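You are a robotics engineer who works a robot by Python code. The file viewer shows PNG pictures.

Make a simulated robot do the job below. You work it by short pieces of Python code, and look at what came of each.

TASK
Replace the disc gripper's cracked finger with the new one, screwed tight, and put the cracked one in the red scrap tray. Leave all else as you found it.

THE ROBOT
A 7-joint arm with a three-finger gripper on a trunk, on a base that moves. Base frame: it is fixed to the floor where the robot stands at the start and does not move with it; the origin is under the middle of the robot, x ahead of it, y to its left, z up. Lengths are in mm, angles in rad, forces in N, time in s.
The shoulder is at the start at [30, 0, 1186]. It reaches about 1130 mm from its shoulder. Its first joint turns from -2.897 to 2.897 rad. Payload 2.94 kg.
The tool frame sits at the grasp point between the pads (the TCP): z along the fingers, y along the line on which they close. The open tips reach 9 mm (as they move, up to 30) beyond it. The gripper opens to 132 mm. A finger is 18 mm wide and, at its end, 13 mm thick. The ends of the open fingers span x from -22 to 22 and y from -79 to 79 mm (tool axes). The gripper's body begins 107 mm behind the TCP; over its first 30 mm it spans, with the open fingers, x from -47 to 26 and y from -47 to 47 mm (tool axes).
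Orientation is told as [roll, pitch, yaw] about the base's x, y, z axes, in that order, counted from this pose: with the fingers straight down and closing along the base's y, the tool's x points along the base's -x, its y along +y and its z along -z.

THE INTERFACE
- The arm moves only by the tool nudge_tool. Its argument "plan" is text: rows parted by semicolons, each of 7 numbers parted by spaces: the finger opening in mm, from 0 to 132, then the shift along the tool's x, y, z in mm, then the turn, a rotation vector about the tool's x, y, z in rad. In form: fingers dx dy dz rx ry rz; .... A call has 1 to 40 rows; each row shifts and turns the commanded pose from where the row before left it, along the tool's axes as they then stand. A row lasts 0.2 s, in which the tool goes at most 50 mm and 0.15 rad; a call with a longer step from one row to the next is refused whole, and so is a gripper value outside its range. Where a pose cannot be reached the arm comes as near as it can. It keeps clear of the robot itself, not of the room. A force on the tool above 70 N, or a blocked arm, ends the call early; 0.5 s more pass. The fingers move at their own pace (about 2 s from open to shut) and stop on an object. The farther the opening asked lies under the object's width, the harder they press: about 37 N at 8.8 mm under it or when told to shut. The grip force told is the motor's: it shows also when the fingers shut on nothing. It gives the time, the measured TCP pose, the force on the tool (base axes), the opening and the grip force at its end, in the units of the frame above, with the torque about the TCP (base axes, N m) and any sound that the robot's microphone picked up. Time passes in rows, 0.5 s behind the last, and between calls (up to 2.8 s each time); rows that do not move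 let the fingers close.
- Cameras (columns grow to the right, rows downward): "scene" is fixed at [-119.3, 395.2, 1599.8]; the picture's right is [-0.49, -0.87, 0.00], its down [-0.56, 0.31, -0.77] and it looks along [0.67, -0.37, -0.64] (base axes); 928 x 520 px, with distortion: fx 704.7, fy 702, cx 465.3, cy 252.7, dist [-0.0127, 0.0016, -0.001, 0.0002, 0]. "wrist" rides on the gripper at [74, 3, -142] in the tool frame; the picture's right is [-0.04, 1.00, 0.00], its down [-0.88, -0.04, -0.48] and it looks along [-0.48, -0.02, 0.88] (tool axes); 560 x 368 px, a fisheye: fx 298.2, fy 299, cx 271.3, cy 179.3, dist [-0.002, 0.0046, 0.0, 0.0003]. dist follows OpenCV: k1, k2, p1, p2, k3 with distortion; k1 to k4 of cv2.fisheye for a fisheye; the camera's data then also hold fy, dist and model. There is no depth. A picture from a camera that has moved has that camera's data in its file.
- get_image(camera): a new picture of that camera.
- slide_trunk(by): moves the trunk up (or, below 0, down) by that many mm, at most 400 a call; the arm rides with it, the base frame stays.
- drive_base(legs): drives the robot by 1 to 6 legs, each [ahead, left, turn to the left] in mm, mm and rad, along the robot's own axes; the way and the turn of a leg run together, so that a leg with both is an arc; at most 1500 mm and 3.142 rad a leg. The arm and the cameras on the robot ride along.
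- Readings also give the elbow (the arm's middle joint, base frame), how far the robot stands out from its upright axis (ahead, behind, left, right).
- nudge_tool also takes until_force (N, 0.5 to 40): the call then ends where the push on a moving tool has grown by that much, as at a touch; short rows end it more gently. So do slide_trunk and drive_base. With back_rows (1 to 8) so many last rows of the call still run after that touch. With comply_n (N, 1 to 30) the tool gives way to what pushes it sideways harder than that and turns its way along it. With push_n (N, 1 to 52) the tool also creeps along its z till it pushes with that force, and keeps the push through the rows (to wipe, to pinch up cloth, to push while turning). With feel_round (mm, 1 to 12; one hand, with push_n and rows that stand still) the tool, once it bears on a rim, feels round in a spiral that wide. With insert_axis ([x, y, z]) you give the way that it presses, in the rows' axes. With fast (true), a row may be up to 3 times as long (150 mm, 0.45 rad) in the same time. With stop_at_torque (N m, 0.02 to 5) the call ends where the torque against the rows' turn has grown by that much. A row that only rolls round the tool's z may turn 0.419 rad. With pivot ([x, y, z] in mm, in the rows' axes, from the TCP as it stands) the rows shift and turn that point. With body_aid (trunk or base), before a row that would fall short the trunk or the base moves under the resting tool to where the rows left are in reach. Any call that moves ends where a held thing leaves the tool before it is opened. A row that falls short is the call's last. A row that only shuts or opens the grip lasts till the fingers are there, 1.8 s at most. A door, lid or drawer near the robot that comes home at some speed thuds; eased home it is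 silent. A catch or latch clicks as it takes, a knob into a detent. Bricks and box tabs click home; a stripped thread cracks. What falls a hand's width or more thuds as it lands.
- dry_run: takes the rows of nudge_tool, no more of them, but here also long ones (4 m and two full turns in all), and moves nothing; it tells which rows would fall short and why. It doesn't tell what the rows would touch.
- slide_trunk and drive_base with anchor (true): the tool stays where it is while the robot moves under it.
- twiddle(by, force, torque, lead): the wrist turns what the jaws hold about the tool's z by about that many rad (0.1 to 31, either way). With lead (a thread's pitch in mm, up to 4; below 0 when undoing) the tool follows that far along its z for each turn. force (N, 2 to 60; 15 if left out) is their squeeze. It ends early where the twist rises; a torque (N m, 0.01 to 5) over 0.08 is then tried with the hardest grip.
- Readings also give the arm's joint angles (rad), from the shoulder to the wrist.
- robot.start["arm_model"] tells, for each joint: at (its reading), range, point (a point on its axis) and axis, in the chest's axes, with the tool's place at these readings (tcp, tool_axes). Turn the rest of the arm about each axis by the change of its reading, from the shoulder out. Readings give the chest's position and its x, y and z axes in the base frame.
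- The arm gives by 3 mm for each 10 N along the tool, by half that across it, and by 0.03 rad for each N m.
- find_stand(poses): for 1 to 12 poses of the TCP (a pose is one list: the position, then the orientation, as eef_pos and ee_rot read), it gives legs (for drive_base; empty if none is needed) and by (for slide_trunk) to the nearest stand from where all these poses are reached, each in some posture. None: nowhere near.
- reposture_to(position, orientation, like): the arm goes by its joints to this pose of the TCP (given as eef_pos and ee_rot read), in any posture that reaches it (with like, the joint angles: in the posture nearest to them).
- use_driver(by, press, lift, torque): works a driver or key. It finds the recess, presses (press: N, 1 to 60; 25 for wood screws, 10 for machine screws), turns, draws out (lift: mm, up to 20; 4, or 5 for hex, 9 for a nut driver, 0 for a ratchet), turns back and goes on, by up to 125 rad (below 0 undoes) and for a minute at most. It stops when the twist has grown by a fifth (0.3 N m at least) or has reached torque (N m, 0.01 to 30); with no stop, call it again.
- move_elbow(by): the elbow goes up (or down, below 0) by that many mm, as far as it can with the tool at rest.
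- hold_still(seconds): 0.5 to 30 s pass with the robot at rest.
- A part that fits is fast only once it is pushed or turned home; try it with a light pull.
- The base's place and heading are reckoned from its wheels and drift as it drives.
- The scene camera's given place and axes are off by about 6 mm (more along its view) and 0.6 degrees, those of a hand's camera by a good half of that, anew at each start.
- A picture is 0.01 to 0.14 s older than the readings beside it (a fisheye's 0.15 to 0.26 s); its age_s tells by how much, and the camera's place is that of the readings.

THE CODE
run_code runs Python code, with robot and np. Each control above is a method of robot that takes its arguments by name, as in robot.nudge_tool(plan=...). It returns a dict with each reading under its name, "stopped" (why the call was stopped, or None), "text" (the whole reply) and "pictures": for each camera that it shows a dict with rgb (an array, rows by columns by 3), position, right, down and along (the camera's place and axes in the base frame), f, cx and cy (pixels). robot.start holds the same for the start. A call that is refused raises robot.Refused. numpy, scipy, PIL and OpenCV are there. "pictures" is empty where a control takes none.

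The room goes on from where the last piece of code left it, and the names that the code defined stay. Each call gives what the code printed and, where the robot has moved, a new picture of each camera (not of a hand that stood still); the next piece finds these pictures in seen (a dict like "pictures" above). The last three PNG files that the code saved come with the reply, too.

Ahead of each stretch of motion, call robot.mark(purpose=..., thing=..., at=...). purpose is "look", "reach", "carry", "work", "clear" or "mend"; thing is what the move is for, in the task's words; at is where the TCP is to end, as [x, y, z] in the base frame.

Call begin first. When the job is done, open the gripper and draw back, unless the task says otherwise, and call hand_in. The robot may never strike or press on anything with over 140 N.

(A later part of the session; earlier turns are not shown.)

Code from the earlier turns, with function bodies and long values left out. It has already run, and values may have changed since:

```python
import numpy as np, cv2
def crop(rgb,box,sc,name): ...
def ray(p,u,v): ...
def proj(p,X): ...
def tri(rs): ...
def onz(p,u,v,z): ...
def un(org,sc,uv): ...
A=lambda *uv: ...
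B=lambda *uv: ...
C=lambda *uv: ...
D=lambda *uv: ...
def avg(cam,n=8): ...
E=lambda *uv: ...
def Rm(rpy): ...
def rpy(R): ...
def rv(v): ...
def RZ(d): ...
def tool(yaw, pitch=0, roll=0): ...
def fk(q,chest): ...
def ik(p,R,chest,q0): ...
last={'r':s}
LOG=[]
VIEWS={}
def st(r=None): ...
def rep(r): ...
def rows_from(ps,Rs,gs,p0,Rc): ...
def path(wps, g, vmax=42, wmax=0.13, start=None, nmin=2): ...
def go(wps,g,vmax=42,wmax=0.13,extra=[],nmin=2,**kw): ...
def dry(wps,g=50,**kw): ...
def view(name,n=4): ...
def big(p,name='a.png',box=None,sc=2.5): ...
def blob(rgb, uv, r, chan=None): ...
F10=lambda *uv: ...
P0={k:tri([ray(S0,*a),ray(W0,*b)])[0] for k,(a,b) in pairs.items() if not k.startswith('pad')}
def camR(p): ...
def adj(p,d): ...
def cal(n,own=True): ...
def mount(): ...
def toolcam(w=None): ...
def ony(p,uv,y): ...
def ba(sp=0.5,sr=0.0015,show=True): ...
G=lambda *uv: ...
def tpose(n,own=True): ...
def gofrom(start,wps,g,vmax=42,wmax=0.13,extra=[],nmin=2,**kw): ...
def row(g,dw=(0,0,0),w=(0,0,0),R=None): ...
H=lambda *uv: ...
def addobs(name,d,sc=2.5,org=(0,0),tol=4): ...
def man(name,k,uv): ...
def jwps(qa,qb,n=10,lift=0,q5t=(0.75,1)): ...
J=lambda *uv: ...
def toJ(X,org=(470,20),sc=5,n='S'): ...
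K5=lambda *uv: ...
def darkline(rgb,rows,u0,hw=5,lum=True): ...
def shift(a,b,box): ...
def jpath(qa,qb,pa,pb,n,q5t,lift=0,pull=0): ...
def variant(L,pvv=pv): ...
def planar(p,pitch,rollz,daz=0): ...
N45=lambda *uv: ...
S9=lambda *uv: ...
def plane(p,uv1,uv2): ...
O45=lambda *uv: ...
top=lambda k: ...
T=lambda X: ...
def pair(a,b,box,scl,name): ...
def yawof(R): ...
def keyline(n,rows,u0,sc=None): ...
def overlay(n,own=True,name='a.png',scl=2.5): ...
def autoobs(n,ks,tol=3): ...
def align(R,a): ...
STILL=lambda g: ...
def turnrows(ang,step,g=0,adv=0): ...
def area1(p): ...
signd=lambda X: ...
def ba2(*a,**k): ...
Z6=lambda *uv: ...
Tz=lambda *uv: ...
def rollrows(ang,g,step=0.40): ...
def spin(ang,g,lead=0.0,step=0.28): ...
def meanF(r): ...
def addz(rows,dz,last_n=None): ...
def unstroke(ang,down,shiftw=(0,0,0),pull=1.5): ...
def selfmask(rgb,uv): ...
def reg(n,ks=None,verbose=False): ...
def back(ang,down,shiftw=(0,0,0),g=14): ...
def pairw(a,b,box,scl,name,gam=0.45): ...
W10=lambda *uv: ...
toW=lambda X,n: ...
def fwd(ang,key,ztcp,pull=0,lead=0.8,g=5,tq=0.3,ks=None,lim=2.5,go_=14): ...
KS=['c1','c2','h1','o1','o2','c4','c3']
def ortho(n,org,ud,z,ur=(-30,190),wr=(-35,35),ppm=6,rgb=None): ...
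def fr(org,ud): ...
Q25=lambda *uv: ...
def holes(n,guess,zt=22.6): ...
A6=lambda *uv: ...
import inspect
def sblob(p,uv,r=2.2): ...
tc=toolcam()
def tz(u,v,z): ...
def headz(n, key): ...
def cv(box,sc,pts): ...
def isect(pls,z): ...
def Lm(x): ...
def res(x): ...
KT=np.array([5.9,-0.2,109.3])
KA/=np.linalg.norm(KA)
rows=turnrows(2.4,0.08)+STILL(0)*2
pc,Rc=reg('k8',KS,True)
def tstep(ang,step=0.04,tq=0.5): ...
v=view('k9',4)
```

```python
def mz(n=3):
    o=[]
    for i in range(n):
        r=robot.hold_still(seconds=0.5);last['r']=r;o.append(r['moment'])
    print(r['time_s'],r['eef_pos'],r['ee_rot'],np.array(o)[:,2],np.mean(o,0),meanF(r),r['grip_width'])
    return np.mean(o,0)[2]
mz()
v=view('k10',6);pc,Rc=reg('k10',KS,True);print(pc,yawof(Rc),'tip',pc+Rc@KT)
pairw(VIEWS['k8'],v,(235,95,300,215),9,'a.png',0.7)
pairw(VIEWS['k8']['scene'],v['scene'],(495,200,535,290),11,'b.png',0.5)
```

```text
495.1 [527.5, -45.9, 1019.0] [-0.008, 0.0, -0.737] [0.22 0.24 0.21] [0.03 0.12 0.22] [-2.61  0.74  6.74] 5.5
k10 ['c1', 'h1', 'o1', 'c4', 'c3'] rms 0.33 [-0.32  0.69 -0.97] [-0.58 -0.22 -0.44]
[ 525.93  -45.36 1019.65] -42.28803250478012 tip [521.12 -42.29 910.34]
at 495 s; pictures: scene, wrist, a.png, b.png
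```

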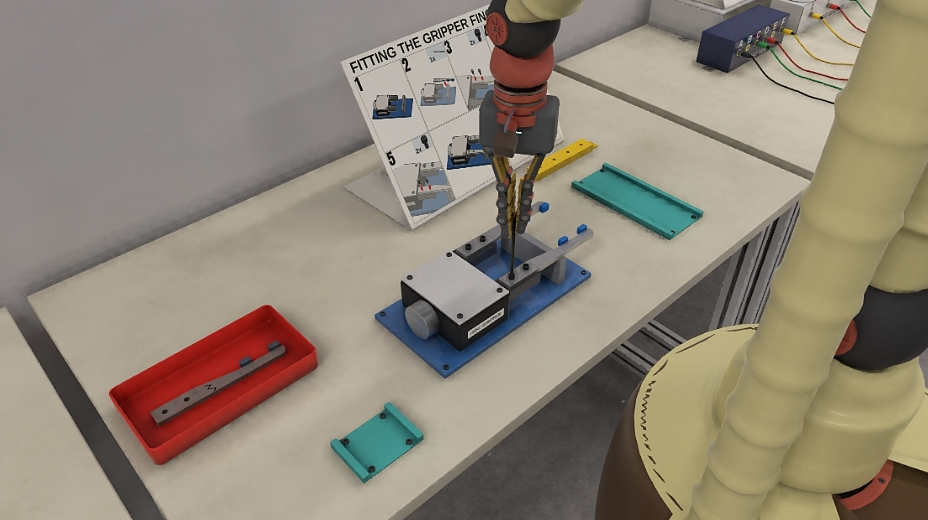

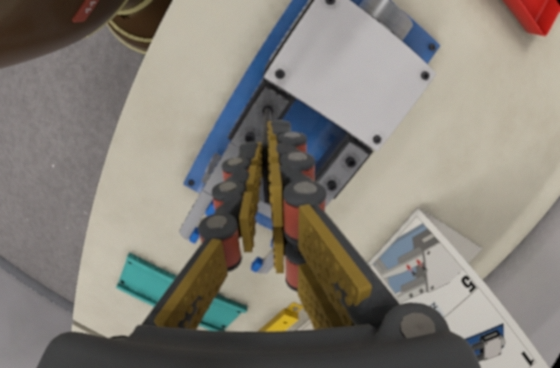

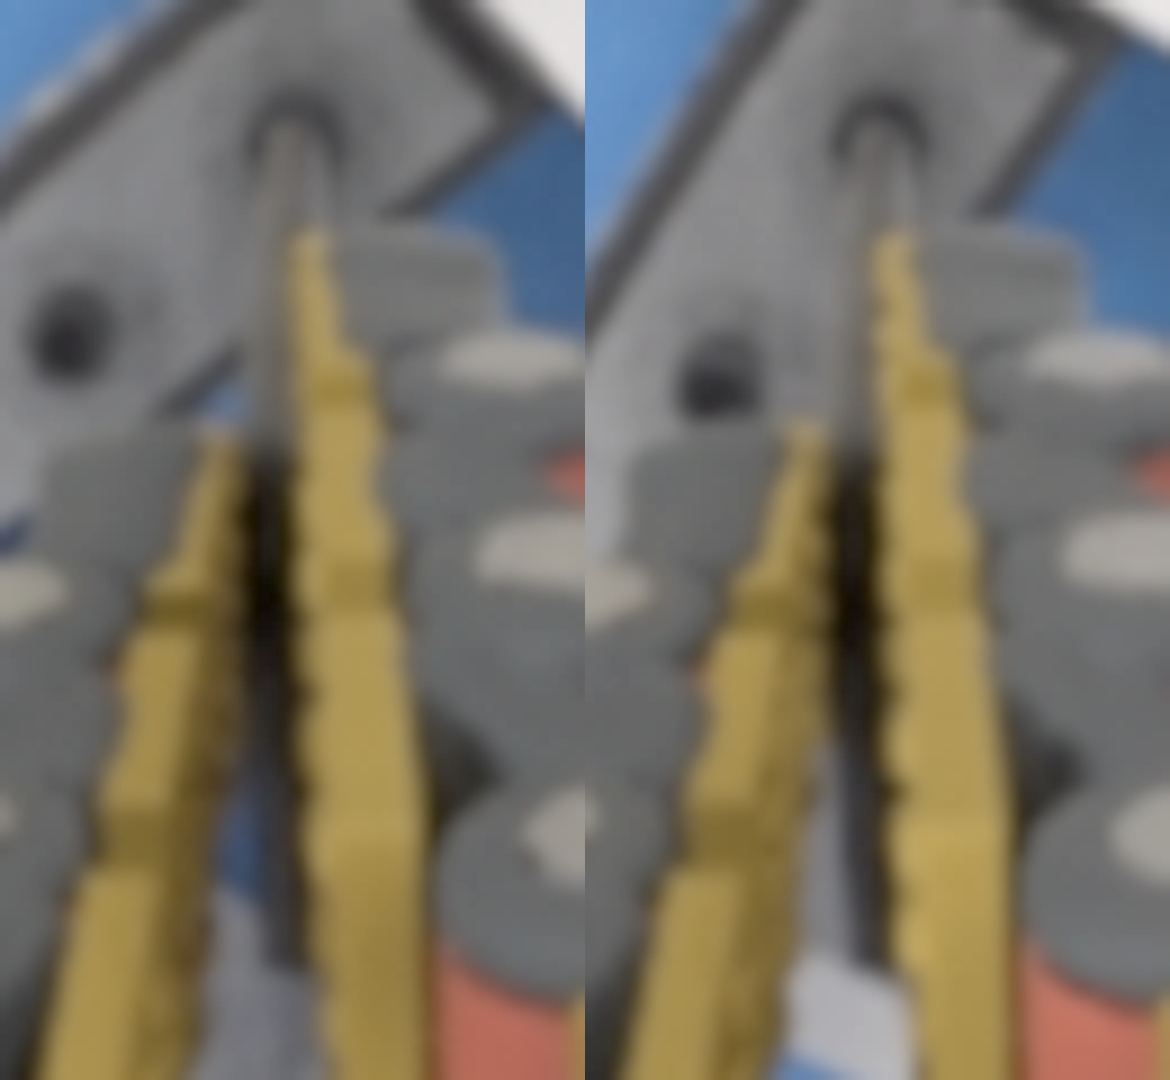

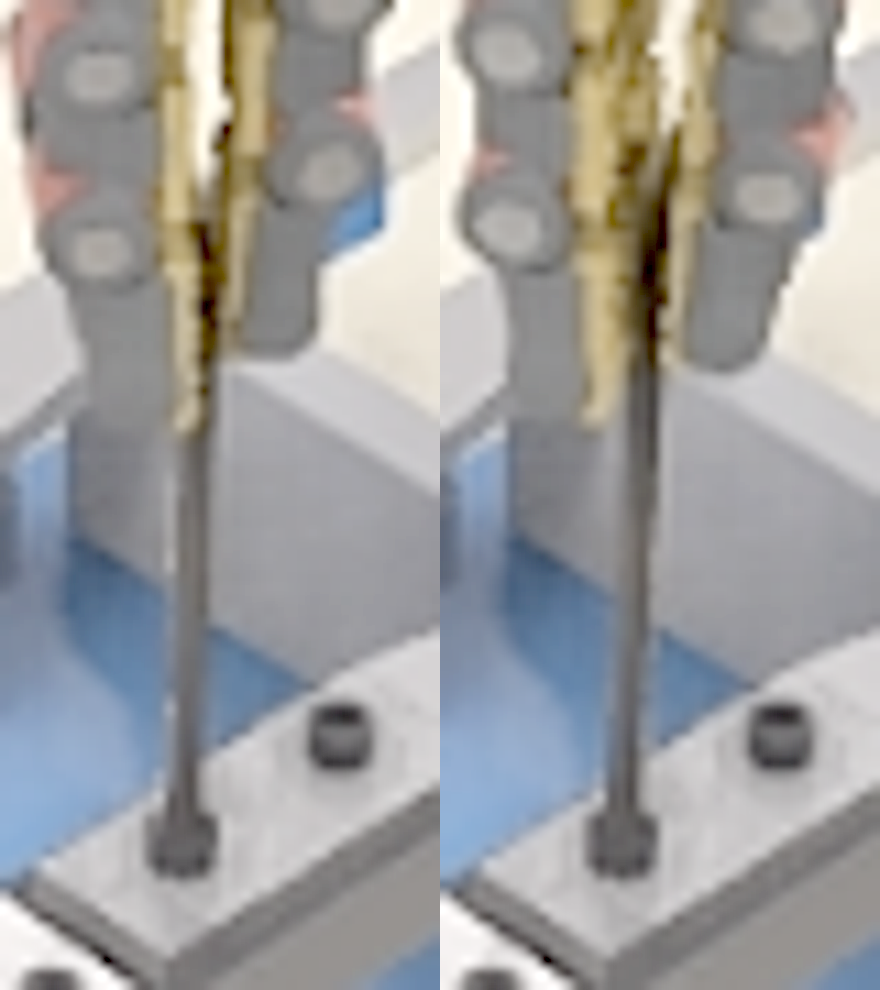

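```python
for i in range(2):
    r=tstep(0.12)
    if r['moment'][2]>0.42 or r['stopped']: break
mz(2)
```

```text
496.3 [526.1, -46.7, 1020.2] [-0.006, -0.006, -0.855] M [-0.1, 0.12, 0.29] w 5.5 ['mean force: [-2.44, 0.52, 5.97]']
497.5 [525.7, -47.1, 1020.2] [-0.008, -0.007, -0.969] M [-0.09, 0.1, 0.43] w 5.5 ['mean force: [-3.59, 0.03, 6.69]']
498.6 [525.8, -47.1, 1020.2] [-0.01, -0.006, -0.971] [0.34 0.38] [-0.03  0.12  0.36] [-3.47  0.1   6.54] 5.5
at 499 s; pictures: scene, wrist
```

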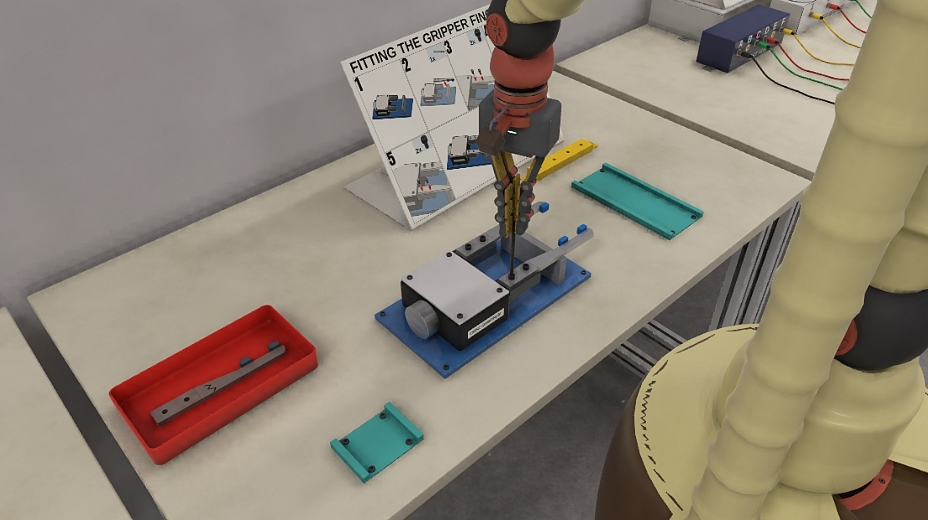

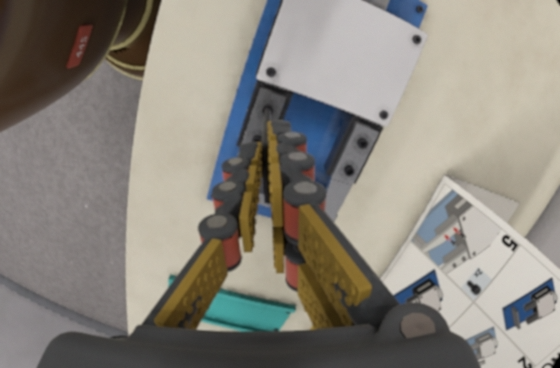

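```python
r=tstep(0.17,tq=0.3)
if not r['stopped'] and r['moment'][2]<0.52: r=tstep(0.15,tq=0.3)
mz(2)
v=view('k11',4);pc,Rc=reg('k11',KS,True);print(pc,yawof(Rc),'tip',pc+Rc@KT)
pairw(VIEWS['k8'],v,(235,95,300,215),9,'a.png',0.7)
```

```text
500.9 [524.5, -47.2, 1018.8] [-0.003, -0.006, -1.137] M [-0.03, 0.2, 0.49] w 5.5 ['mean force: [-3.48, 1.72, 6.5]']
502.7 [522.9, -46.9, 1019.5] [0.0, -0.009, -1.28] M [-0.08, 0.18, 0.59] w 5.6 ['mean force: [-3.45, 1.72, 7.19]']
503.7 [522.9, -47.0, 1019.5] [0.0, -0.009, -1.282] [0.62 0.56] [-0.02  0.16  0.59] [-3.41  2.36  6.67] 5.0
k11 ['c1', 'h1', 'o1', 'o2', 'c4'] rms 0.37 [-0.35  0.07 -0.73] [ 0.12 -0.22 -2.44]
[ 522.94  -46.98 1019.62] -73.47391036673166 tip [521.18 -42.24 910.28]
at 504 s; pictures: scene, wrist, a.png
```

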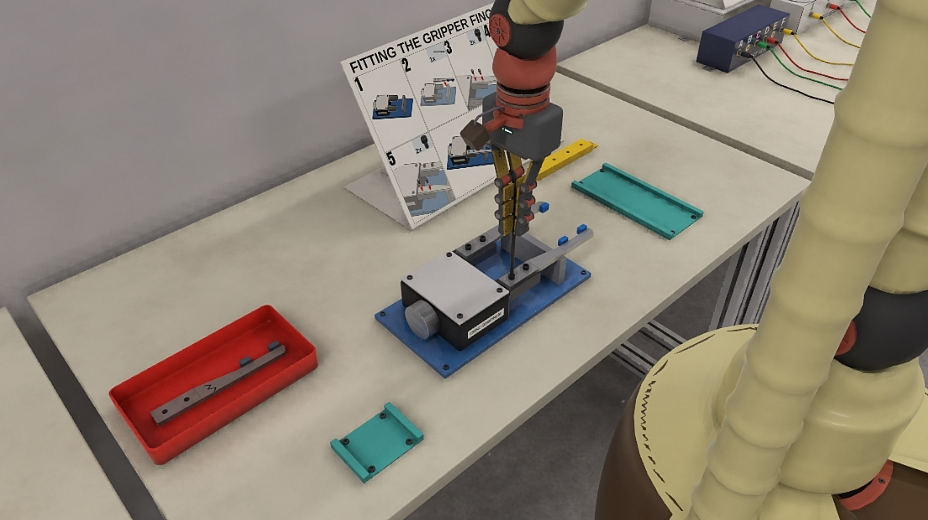

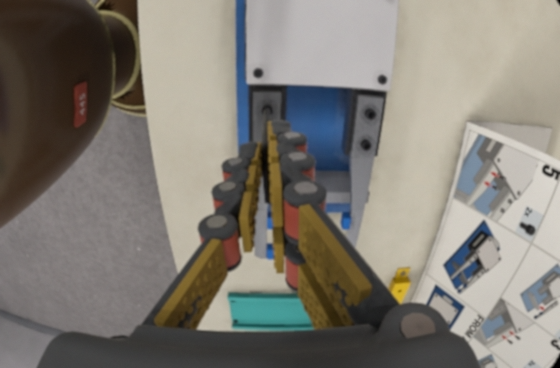

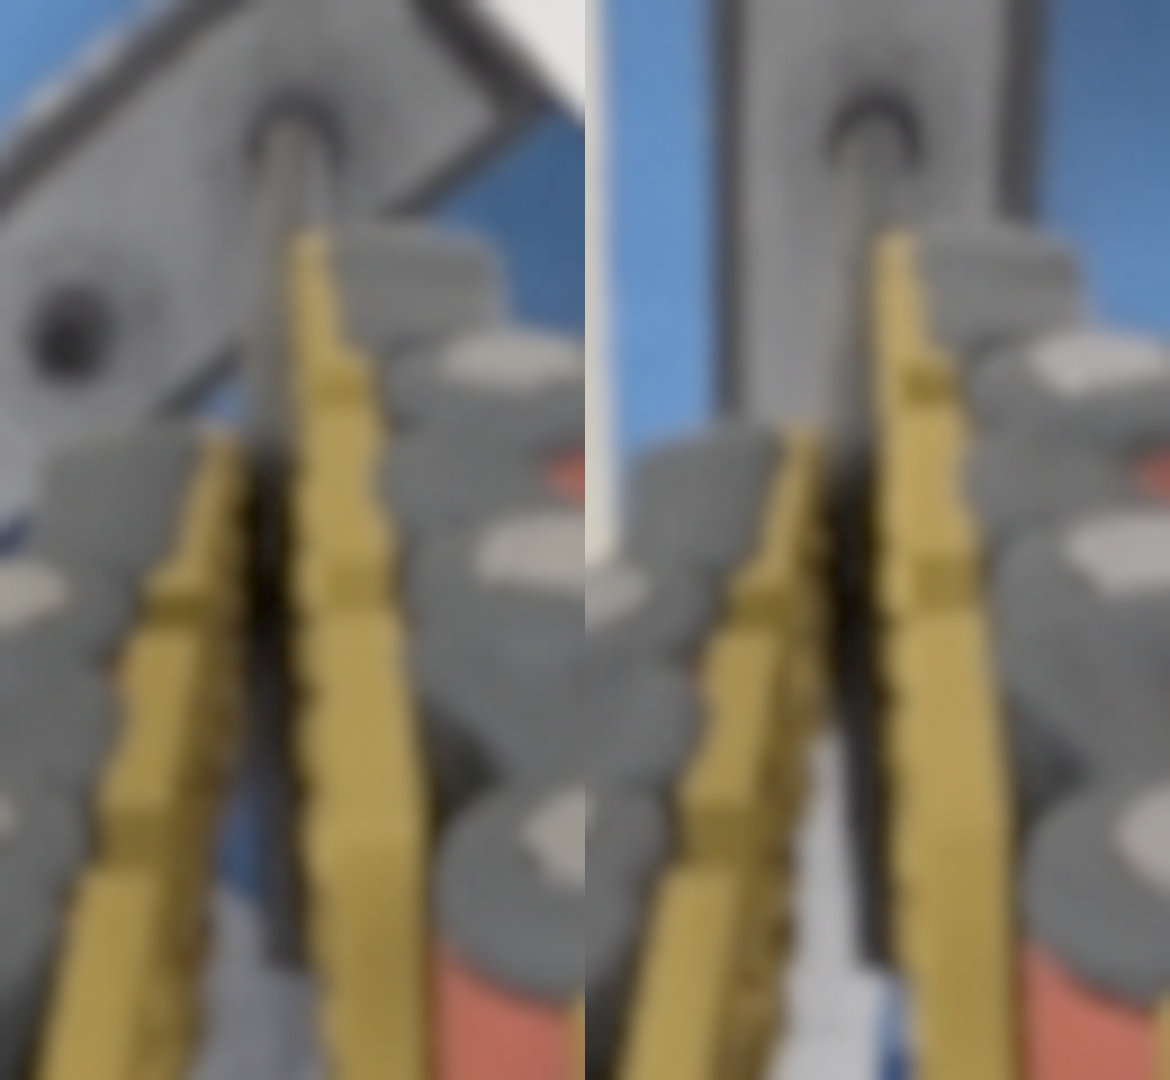

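```python
for f in [turnrows,align]:
    lines,n=inspect.findsource(f)
    print(f.__code__.co_filename);print(''.join(lines));print('-----')
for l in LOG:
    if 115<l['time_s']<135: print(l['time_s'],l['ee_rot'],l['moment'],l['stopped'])
```

```text
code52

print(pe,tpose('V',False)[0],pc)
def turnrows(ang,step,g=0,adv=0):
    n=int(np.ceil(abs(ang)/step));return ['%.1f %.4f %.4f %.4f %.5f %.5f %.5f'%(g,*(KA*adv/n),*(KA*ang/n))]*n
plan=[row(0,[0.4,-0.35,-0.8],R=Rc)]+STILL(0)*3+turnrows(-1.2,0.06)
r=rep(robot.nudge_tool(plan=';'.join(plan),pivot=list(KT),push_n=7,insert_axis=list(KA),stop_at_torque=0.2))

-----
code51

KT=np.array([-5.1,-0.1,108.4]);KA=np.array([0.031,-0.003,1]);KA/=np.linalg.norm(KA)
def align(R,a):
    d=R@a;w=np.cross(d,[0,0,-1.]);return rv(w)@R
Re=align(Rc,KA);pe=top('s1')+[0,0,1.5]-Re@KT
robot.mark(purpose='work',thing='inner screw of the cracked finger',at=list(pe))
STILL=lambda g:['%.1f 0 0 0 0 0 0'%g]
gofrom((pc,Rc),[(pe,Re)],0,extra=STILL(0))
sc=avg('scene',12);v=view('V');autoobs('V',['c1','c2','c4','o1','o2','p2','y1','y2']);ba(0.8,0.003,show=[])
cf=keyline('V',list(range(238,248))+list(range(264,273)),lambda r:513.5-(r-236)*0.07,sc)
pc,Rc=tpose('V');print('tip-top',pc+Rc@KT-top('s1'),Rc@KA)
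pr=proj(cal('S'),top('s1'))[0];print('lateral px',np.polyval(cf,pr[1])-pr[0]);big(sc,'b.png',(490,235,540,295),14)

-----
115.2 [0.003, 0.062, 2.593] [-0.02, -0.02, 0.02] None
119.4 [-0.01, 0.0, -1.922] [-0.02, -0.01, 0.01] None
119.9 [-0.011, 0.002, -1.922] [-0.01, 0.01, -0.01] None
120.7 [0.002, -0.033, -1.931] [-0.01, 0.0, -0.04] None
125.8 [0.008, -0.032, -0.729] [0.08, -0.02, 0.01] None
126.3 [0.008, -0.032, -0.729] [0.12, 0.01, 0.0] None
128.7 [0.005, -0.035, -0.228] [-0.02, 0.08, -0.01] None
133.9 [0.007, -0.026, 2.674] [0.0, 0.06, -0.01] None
at 504 s; pictures: none, as the robot has not moved
```

```python
robot.mark(purpose='carry',thing='hex key',at=[522,-70,1025])
r=rep(robot.nudge_tool(plan=';'.join(turnrows(-0.09,0.045,adv=-1.5)+['0 0 0 -%.1f 0 0 0'%z for z in (2,3,3)]),pivot=list(KT)))
p,R=st();t0=p+R@KT;y0=yawof(R);print(t0,y0)
t1=np.r_[P0['s2'][:2]+np.array([1.3,-1.2]),919.0]
wps=[]
for u in np.linspace(0,1,7)[1:]:
    Ru=align(tool(y0+(170-y0)*u),KA);wps.append((t0+(t1-t0)*u+np.array([0,0,3*np.sin(np.pi*u)])-Ru@KT,Ru))
rows=path(wps,0,42,0.3)+[row(0,(0,0,-z),R=Ru) for z in (1.5,1.2,0.8)]+STILL(0)*2
r=rep(robot.nudge_tool(plan=';'.join(rows),fast=True))
v=view('l1',8);pc,Rc=reg('l1',KS,True);print(pc,rpy(Rc),'tip',pc+Rc@KT,'target',P0['s2'],Rc@KA)
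print('head px',proj(cal('l1'),np.r_[P0['s2'][:2],912.3]),'tip px',proj(tc,KT))
pairw(VIEWS['k5'],v,(245,90,290,130),14,'a.png',0.5)
pairw(VIEWS['k5']['scene'],v['scene'],(500,240,540,285),14,'b.png',0.5)
```

```text
t 505.1 pos [526.2, -47.7, 1025.9] rot [-0.003, -0.01, -1.216] F [0.2, 0.2, -0.4] M [0.02, 0.03, 0.02] w 5.0 gf 35.1 stop None
   | joints allow a turn about the tool's z of: [1.571, -4.363]
[524.04 -43.38 916.55] -69.67166788790811
t 509.3 pos [520.9, -70.3, 1024.8] rot [-0.002, 0.006, 2.966] F [0.2, 0.0, 0.7] M [0.0, 0.01, -0.02] w 5.0 gf 35.6 stop None
   | mean force: [-0.23, -0.23, -0.23]
   | joints allow a turn about the tool's z of: [5.76, 0.0]
l1 ['c2', 'o1', 'o2', 'c4', 'c3'] rms 0.11 [-0.91  0.32  0.03] [ 0.72 -1.52 -2.13]
[ 520.03  -70.57 1024.7 ] [-0.    0.01  2.96] tip [526.54 -71.11 915.44] target [527.86 -70.79 909.39] [-0.    0.01 -1.  ]
head px [[266.46 108.15]] tip px [[267.08 110.42]]
at 509 s; pictures: scene, wrist, a.png, b.png
```

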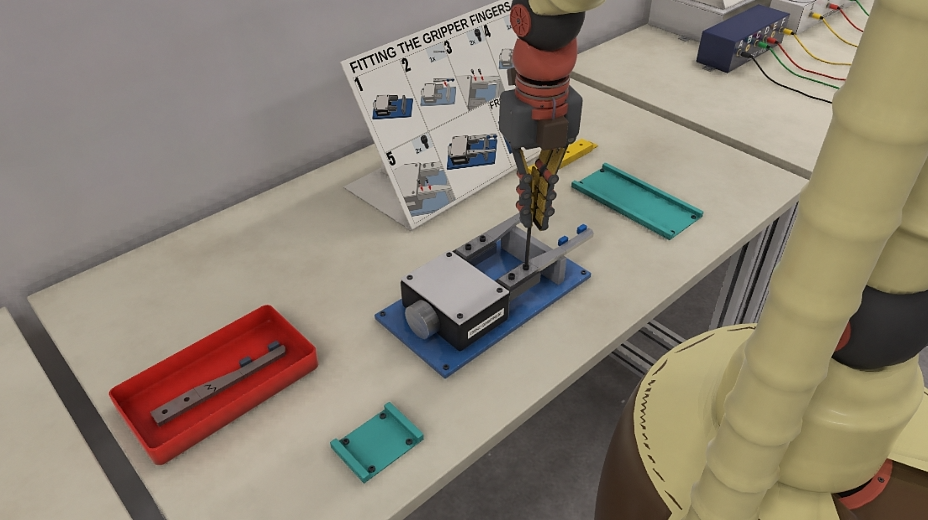

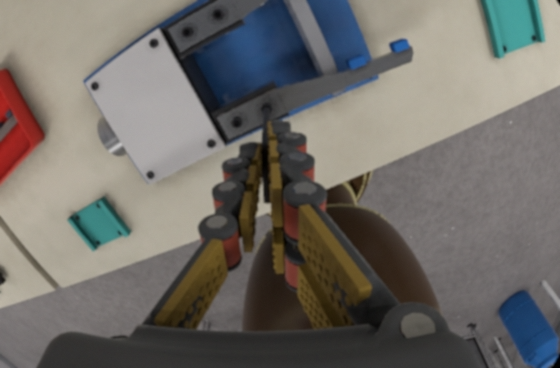

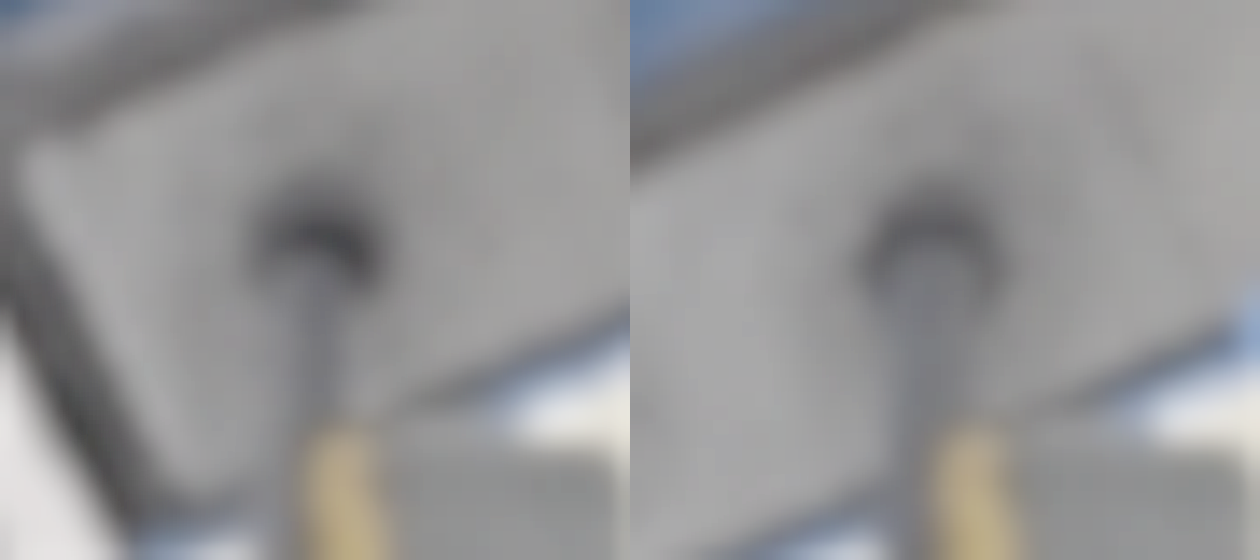

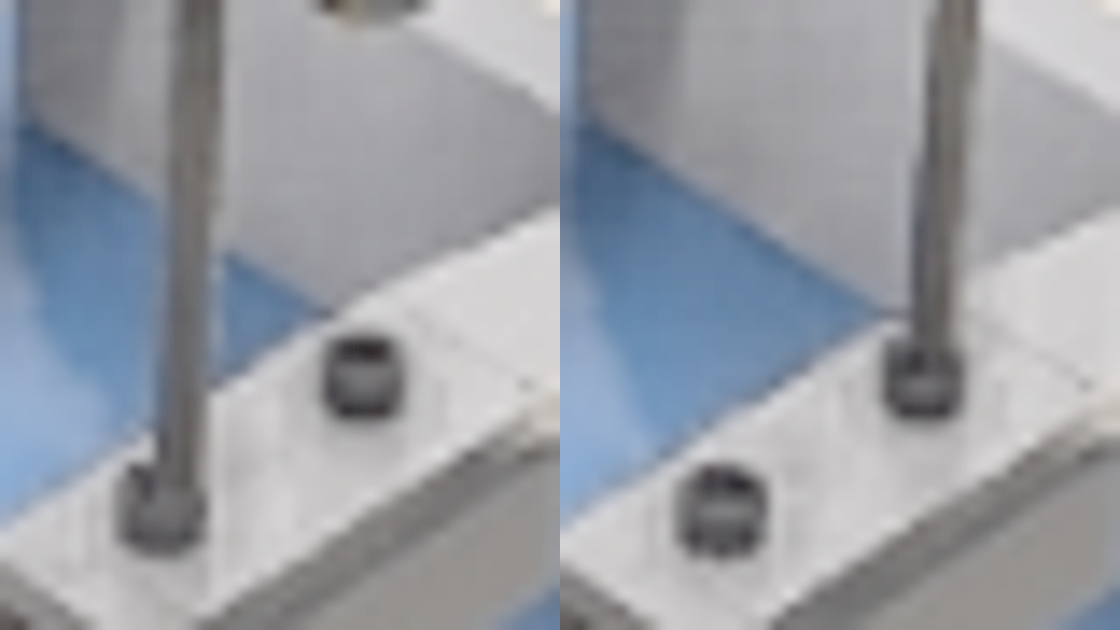

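```python
robot.mark(purpose='work',thing='screw',at=[527.9,-70.8,1019])
d=np.array([1.2,0.2,-1.4])
r=rep(robot.nudge_tool(plan=';'.join([row(0,d/4)]*4+STILL(0)*2)))
v=view('l2',8);pc,Rc=reg('l2',KS,True);print(pc,rpy(Rc),'tip',pc+Rc@KT,'target',P0['s2'],Rc@KA)
pairw(VIEWS['k6'],v,(245,90,290,130),14,'a.png',0.5)
pairw(VIEWS['l1']['scene'],v['scene'],(500,240,540,285),14,'b.png',0.5)
```

```text
t 510.6 pos [523.7, -70.0, 1022.8] rot [-0.002, 0.004, 2.966] F [-0.6, -1.1, 0.5] M [0.01, 0.08, -0.01] w 5.0 gf 35.5 stop None
   | mean force: [-0.39, 0.16, 0.52]
   | joints allow a turn about the tool's z of: [5.76, 0.0]
l2 ['c2', 'o1', 'o2', 'c4', 'c3'] rms 0.12 [ 0.04 -0.38 -0.02] [ 2.71 -0.92  0.5 ]
[ 520.81  -69.82 1022.83] [-0.    0.    2.96] tip [527.2  -70.68 913.56] target [527.86 -70.79 909.39] [-0.  0. -1.]
at 511 s; pictures: scene, wrist, a.png, b.png
```

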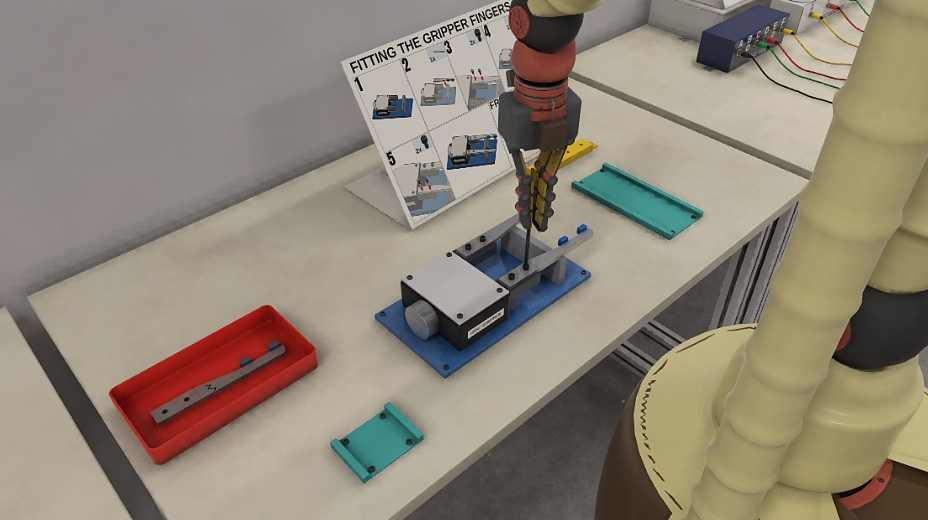

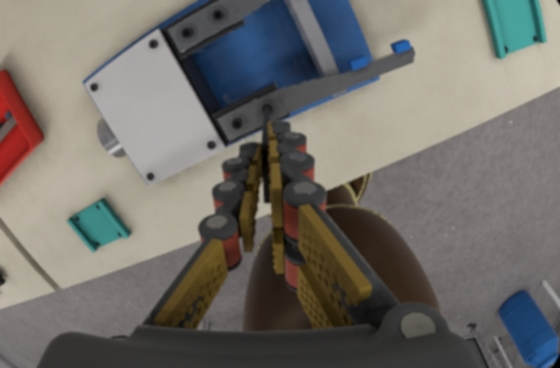

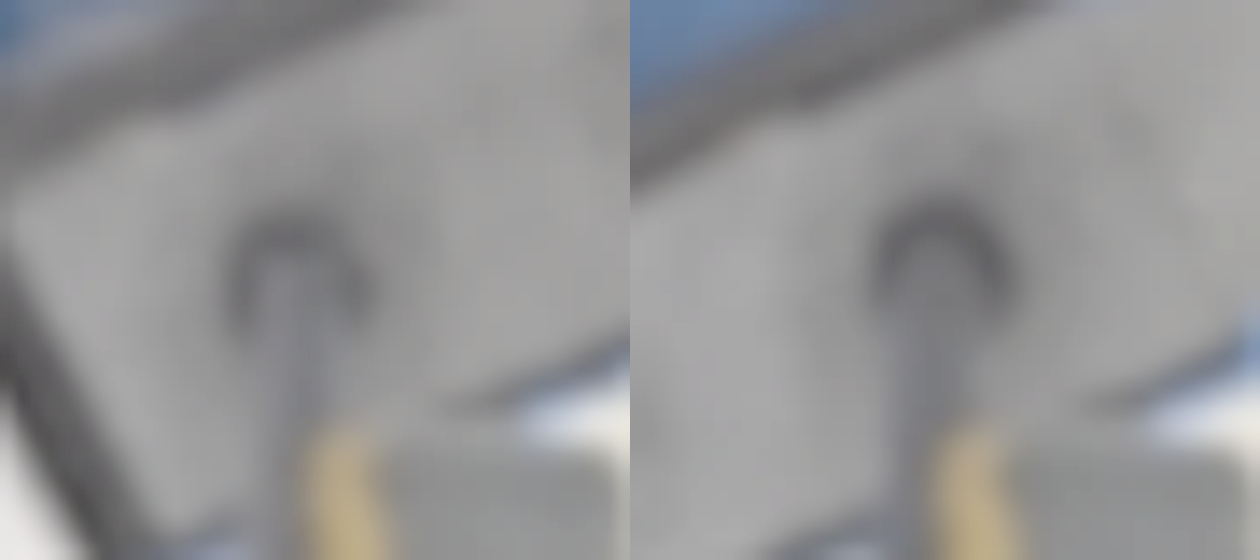

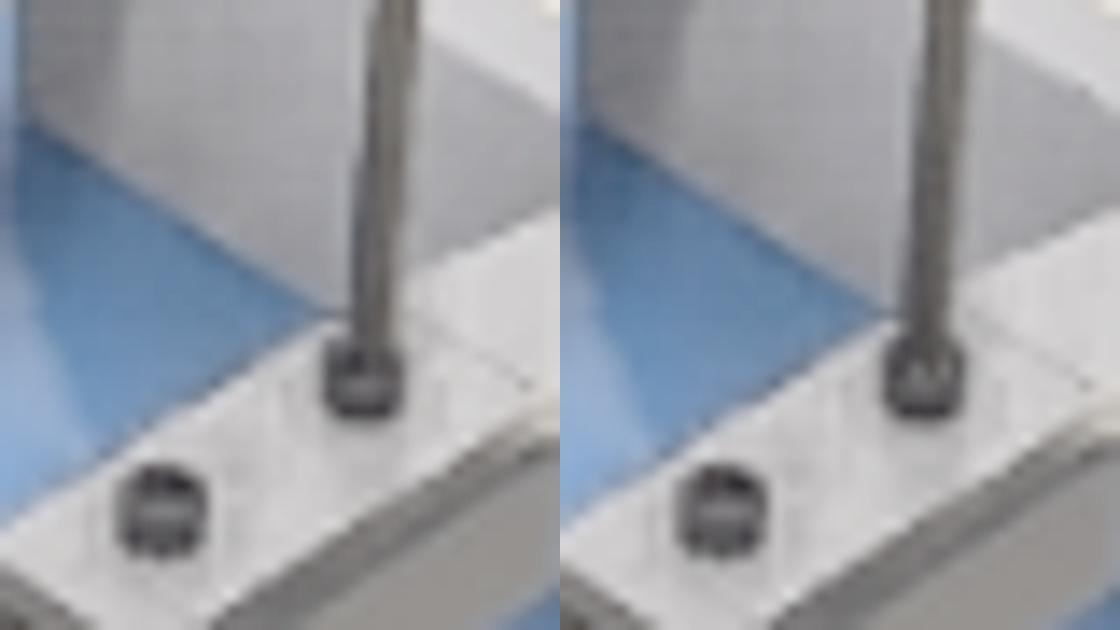

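```python
rows=[row(0,(0.4,0,-0.3))]+STILL(0)+turnrows(3.6,0.1)+STILL(0)*2
r=rep(robot.nudge_tool(plan=';'.join(rows),pivot=list(KT),push_n=7,insert_axis=list(KA),stop_at_torque=0.18))
v=view('l3',6);pc,Rc=reg('l3',KS,True);print(pc,yawof(Rc),'tip',pc+Rc@KT,'target',P0['s2'],Rc@KA)
pairw(VIEWS['l2']['scene'],v['scene'],(500,240,540,285),14,'b.png',0.5)
pairw(VIEWS['l2'],v,(245,90,290,130),14,'a.png',0.5)
```

```text
t 518.9 pos [535.4, -74.9, 1018.1] rot [0.007, 0.009, -0.629] F [-1.0, -0.1, 9.1] M [-0.04, 0.05, 0.01] w 5.0 gf 35.2 stop None
   | mean force: [0.26, -0.81, 7.14]
   | joints allow a turn about the tool's z of: [2.269, -3.665]
l3 ['c1', 'h1', 'o1', 'o2', 'c4', 'c3'] rms 0.17 [-0.25  0.02  0.57] [-0.48 -0.99  0.66]
[ 534.09  -74.62 1019.67] -36.154467718793484 tip [528.73 -70.26 910.43] target [527.86 -70.79 909.39] [ 0.  0. -1.]
at 519 s; pictures: scene, wrist, b.png, a.png
```

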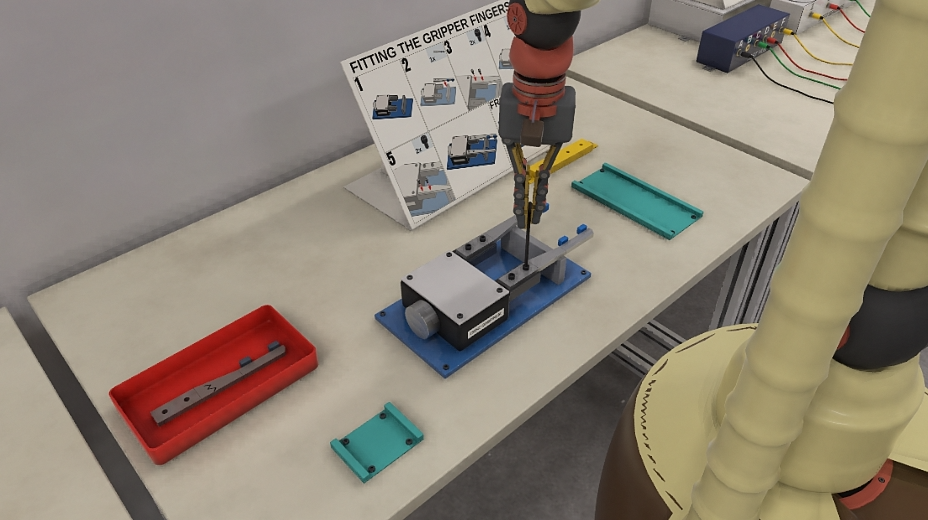

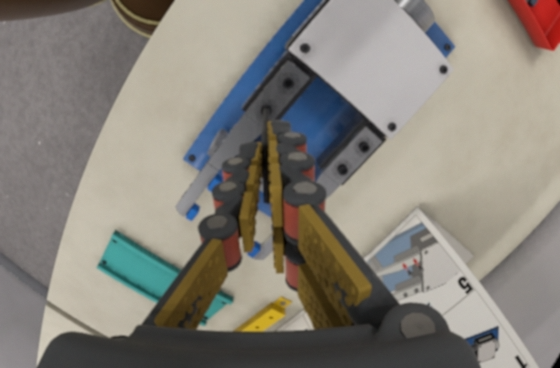

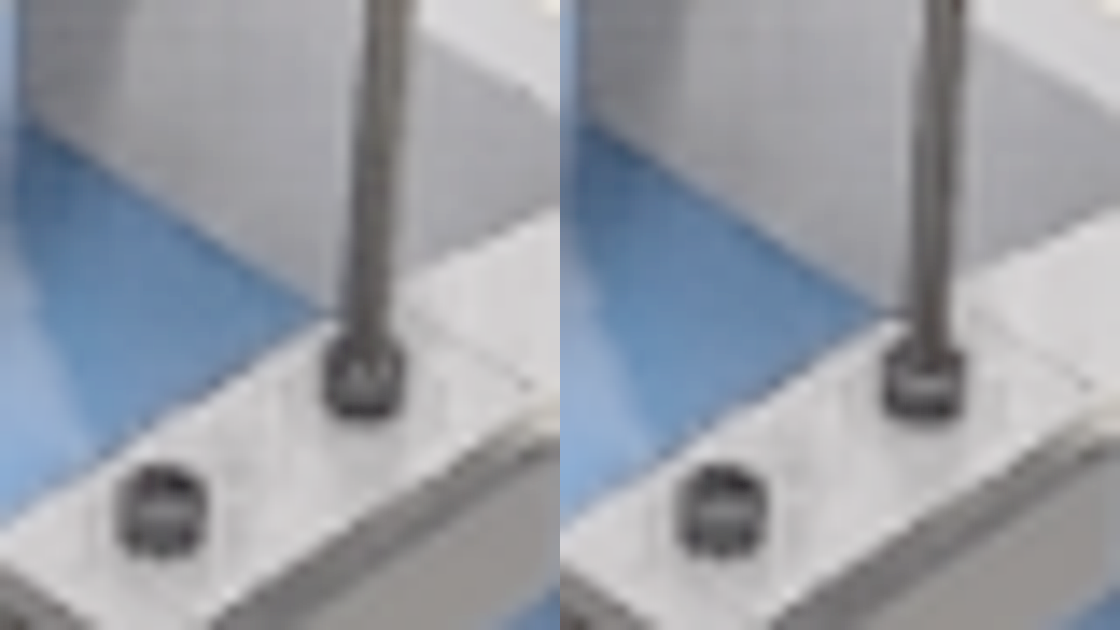

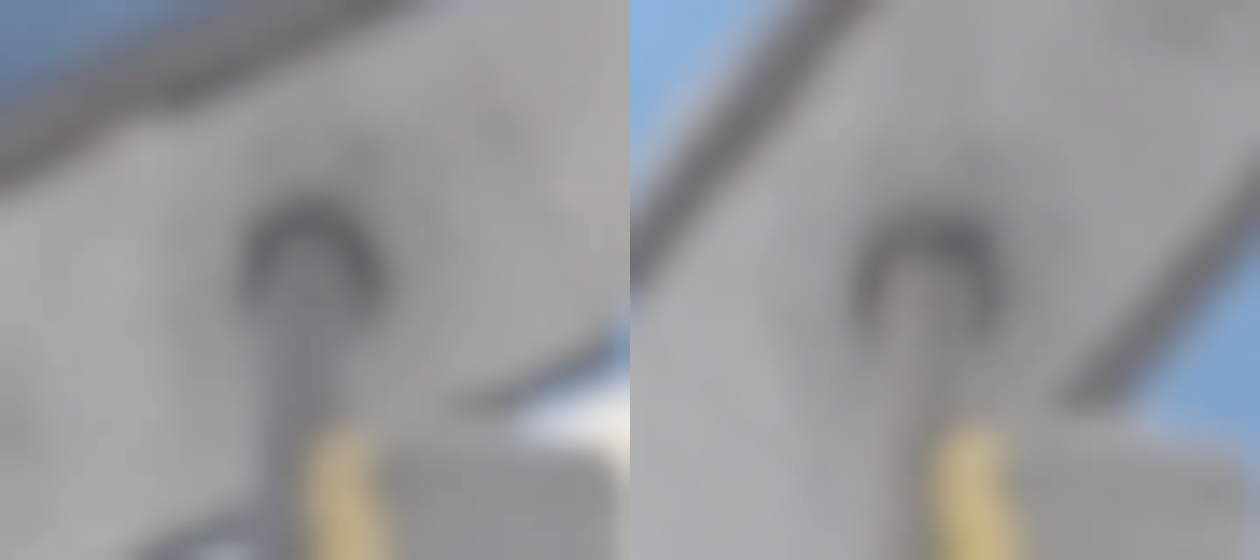

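```python
rows=turnrows(2.1,0.1)+STILL(0)*2
r=rep(robot.nudge_tool(plan=';'.join(rows),pivot=list(KT),push_n=7,insert_axis=list(KA),stop_at_torque=0.18))
v=view('l4',6);pc,Rc=reg('l4',KS,True);print(pc,yawof(Rc),'tip',pc+Rc@KT,'target',P0['s2'],Rc@KA)
```

```text
t 522.0 pos [529.7, -78.2, 1018.9] rot [0.001, 0.006, -1.677] F [-1.0, -0.5, 2.2] M [-0.01, 0.12, 0.03] w 5.0 gf 35.5 stop stopped in row 12: the torque grew by the amount asked; the commanded pose is now the measured one
   | joints allow a turn about the tool's z of: [1.222, -4.712]
   | stopped in row 12: the torque grew by the amount asked; the commanded pose is now the measured one
l4 ['c1', 'h1', 'o1', 'o2'] rms 0.38 [-0.42 -0.31  0.53] [ 0.49 -4.26 23.08]
[ 527.38  -77.01 1018.7 ] -97.51305862340965 tip [528.83 -70.66 909.43] target [527.86 -70.79 909.39] [ 0. -0. -1.]
at 522 s; pictures: scene, wrist
```

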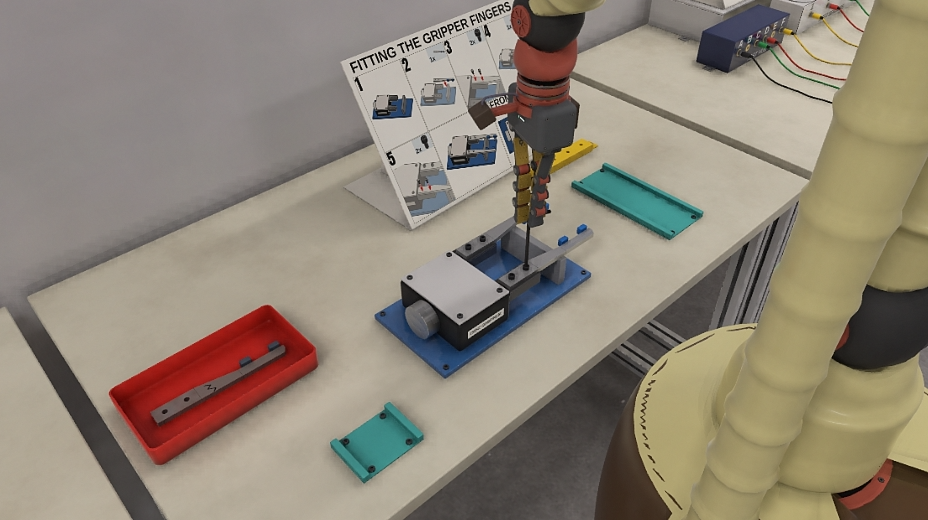

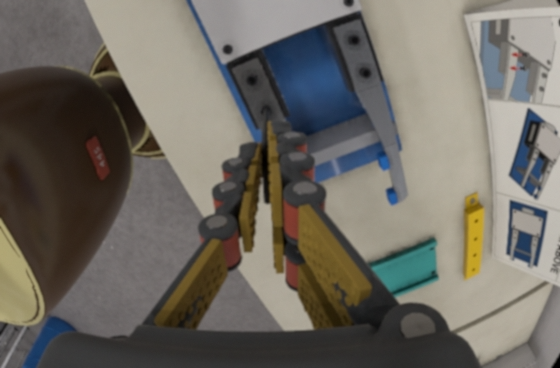

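```python
r=tstep(0.55,0.05,tq=0.6)
m=r['moment'][2]
if not r['stopped'] and 0.3<m<0.54:
    r=tstep(float(np.clip((0.58-m)/0.65,0.05,0.3)),tq=0.3)
mz(2)
v=view('l5',4);pc,Rc=reg('l5',KS,True);print(pc,yawof(Rc),'tip',pc+Rc@KT)
pairw(VIEWS['k11'],v,(235,95,300,215),9,'a.png',0.7)
```

```text
527.2 [526.6, -74.7, 1018.4] [0.0, 0.006, -2.217] M [0.03, 0.13, 0.5] w 5.0 ['mean force: [-2.09, 0.17, 6.79]']
528.6 [525.3, -76.3, 1018.3] [-0.001, 0.008, -2.338] M [0.09, 0.2, 0.55] w 5.0 ['mean force: [-1.78, 1.44, 6.61]']
529.6 [525.3, -76.4, 1018.3] [-0.001, 0.009, -2.338] [0.58 0.51] [0.11 0.16 0.54] [-1.26  2.72  6.47] 5.0
l5 ['c1', 'c2', 'h1', 'o2'] rms 0.41 [-0.21  0.21  0.4 ] [-0.33 -1.4  -1.8 ]
[ 523.99  -75.39 1018.26] -134.01206722561085 tip [528.37 -70.04 909.01]
at 530 s; pictures: scene, wrist, a.png
```

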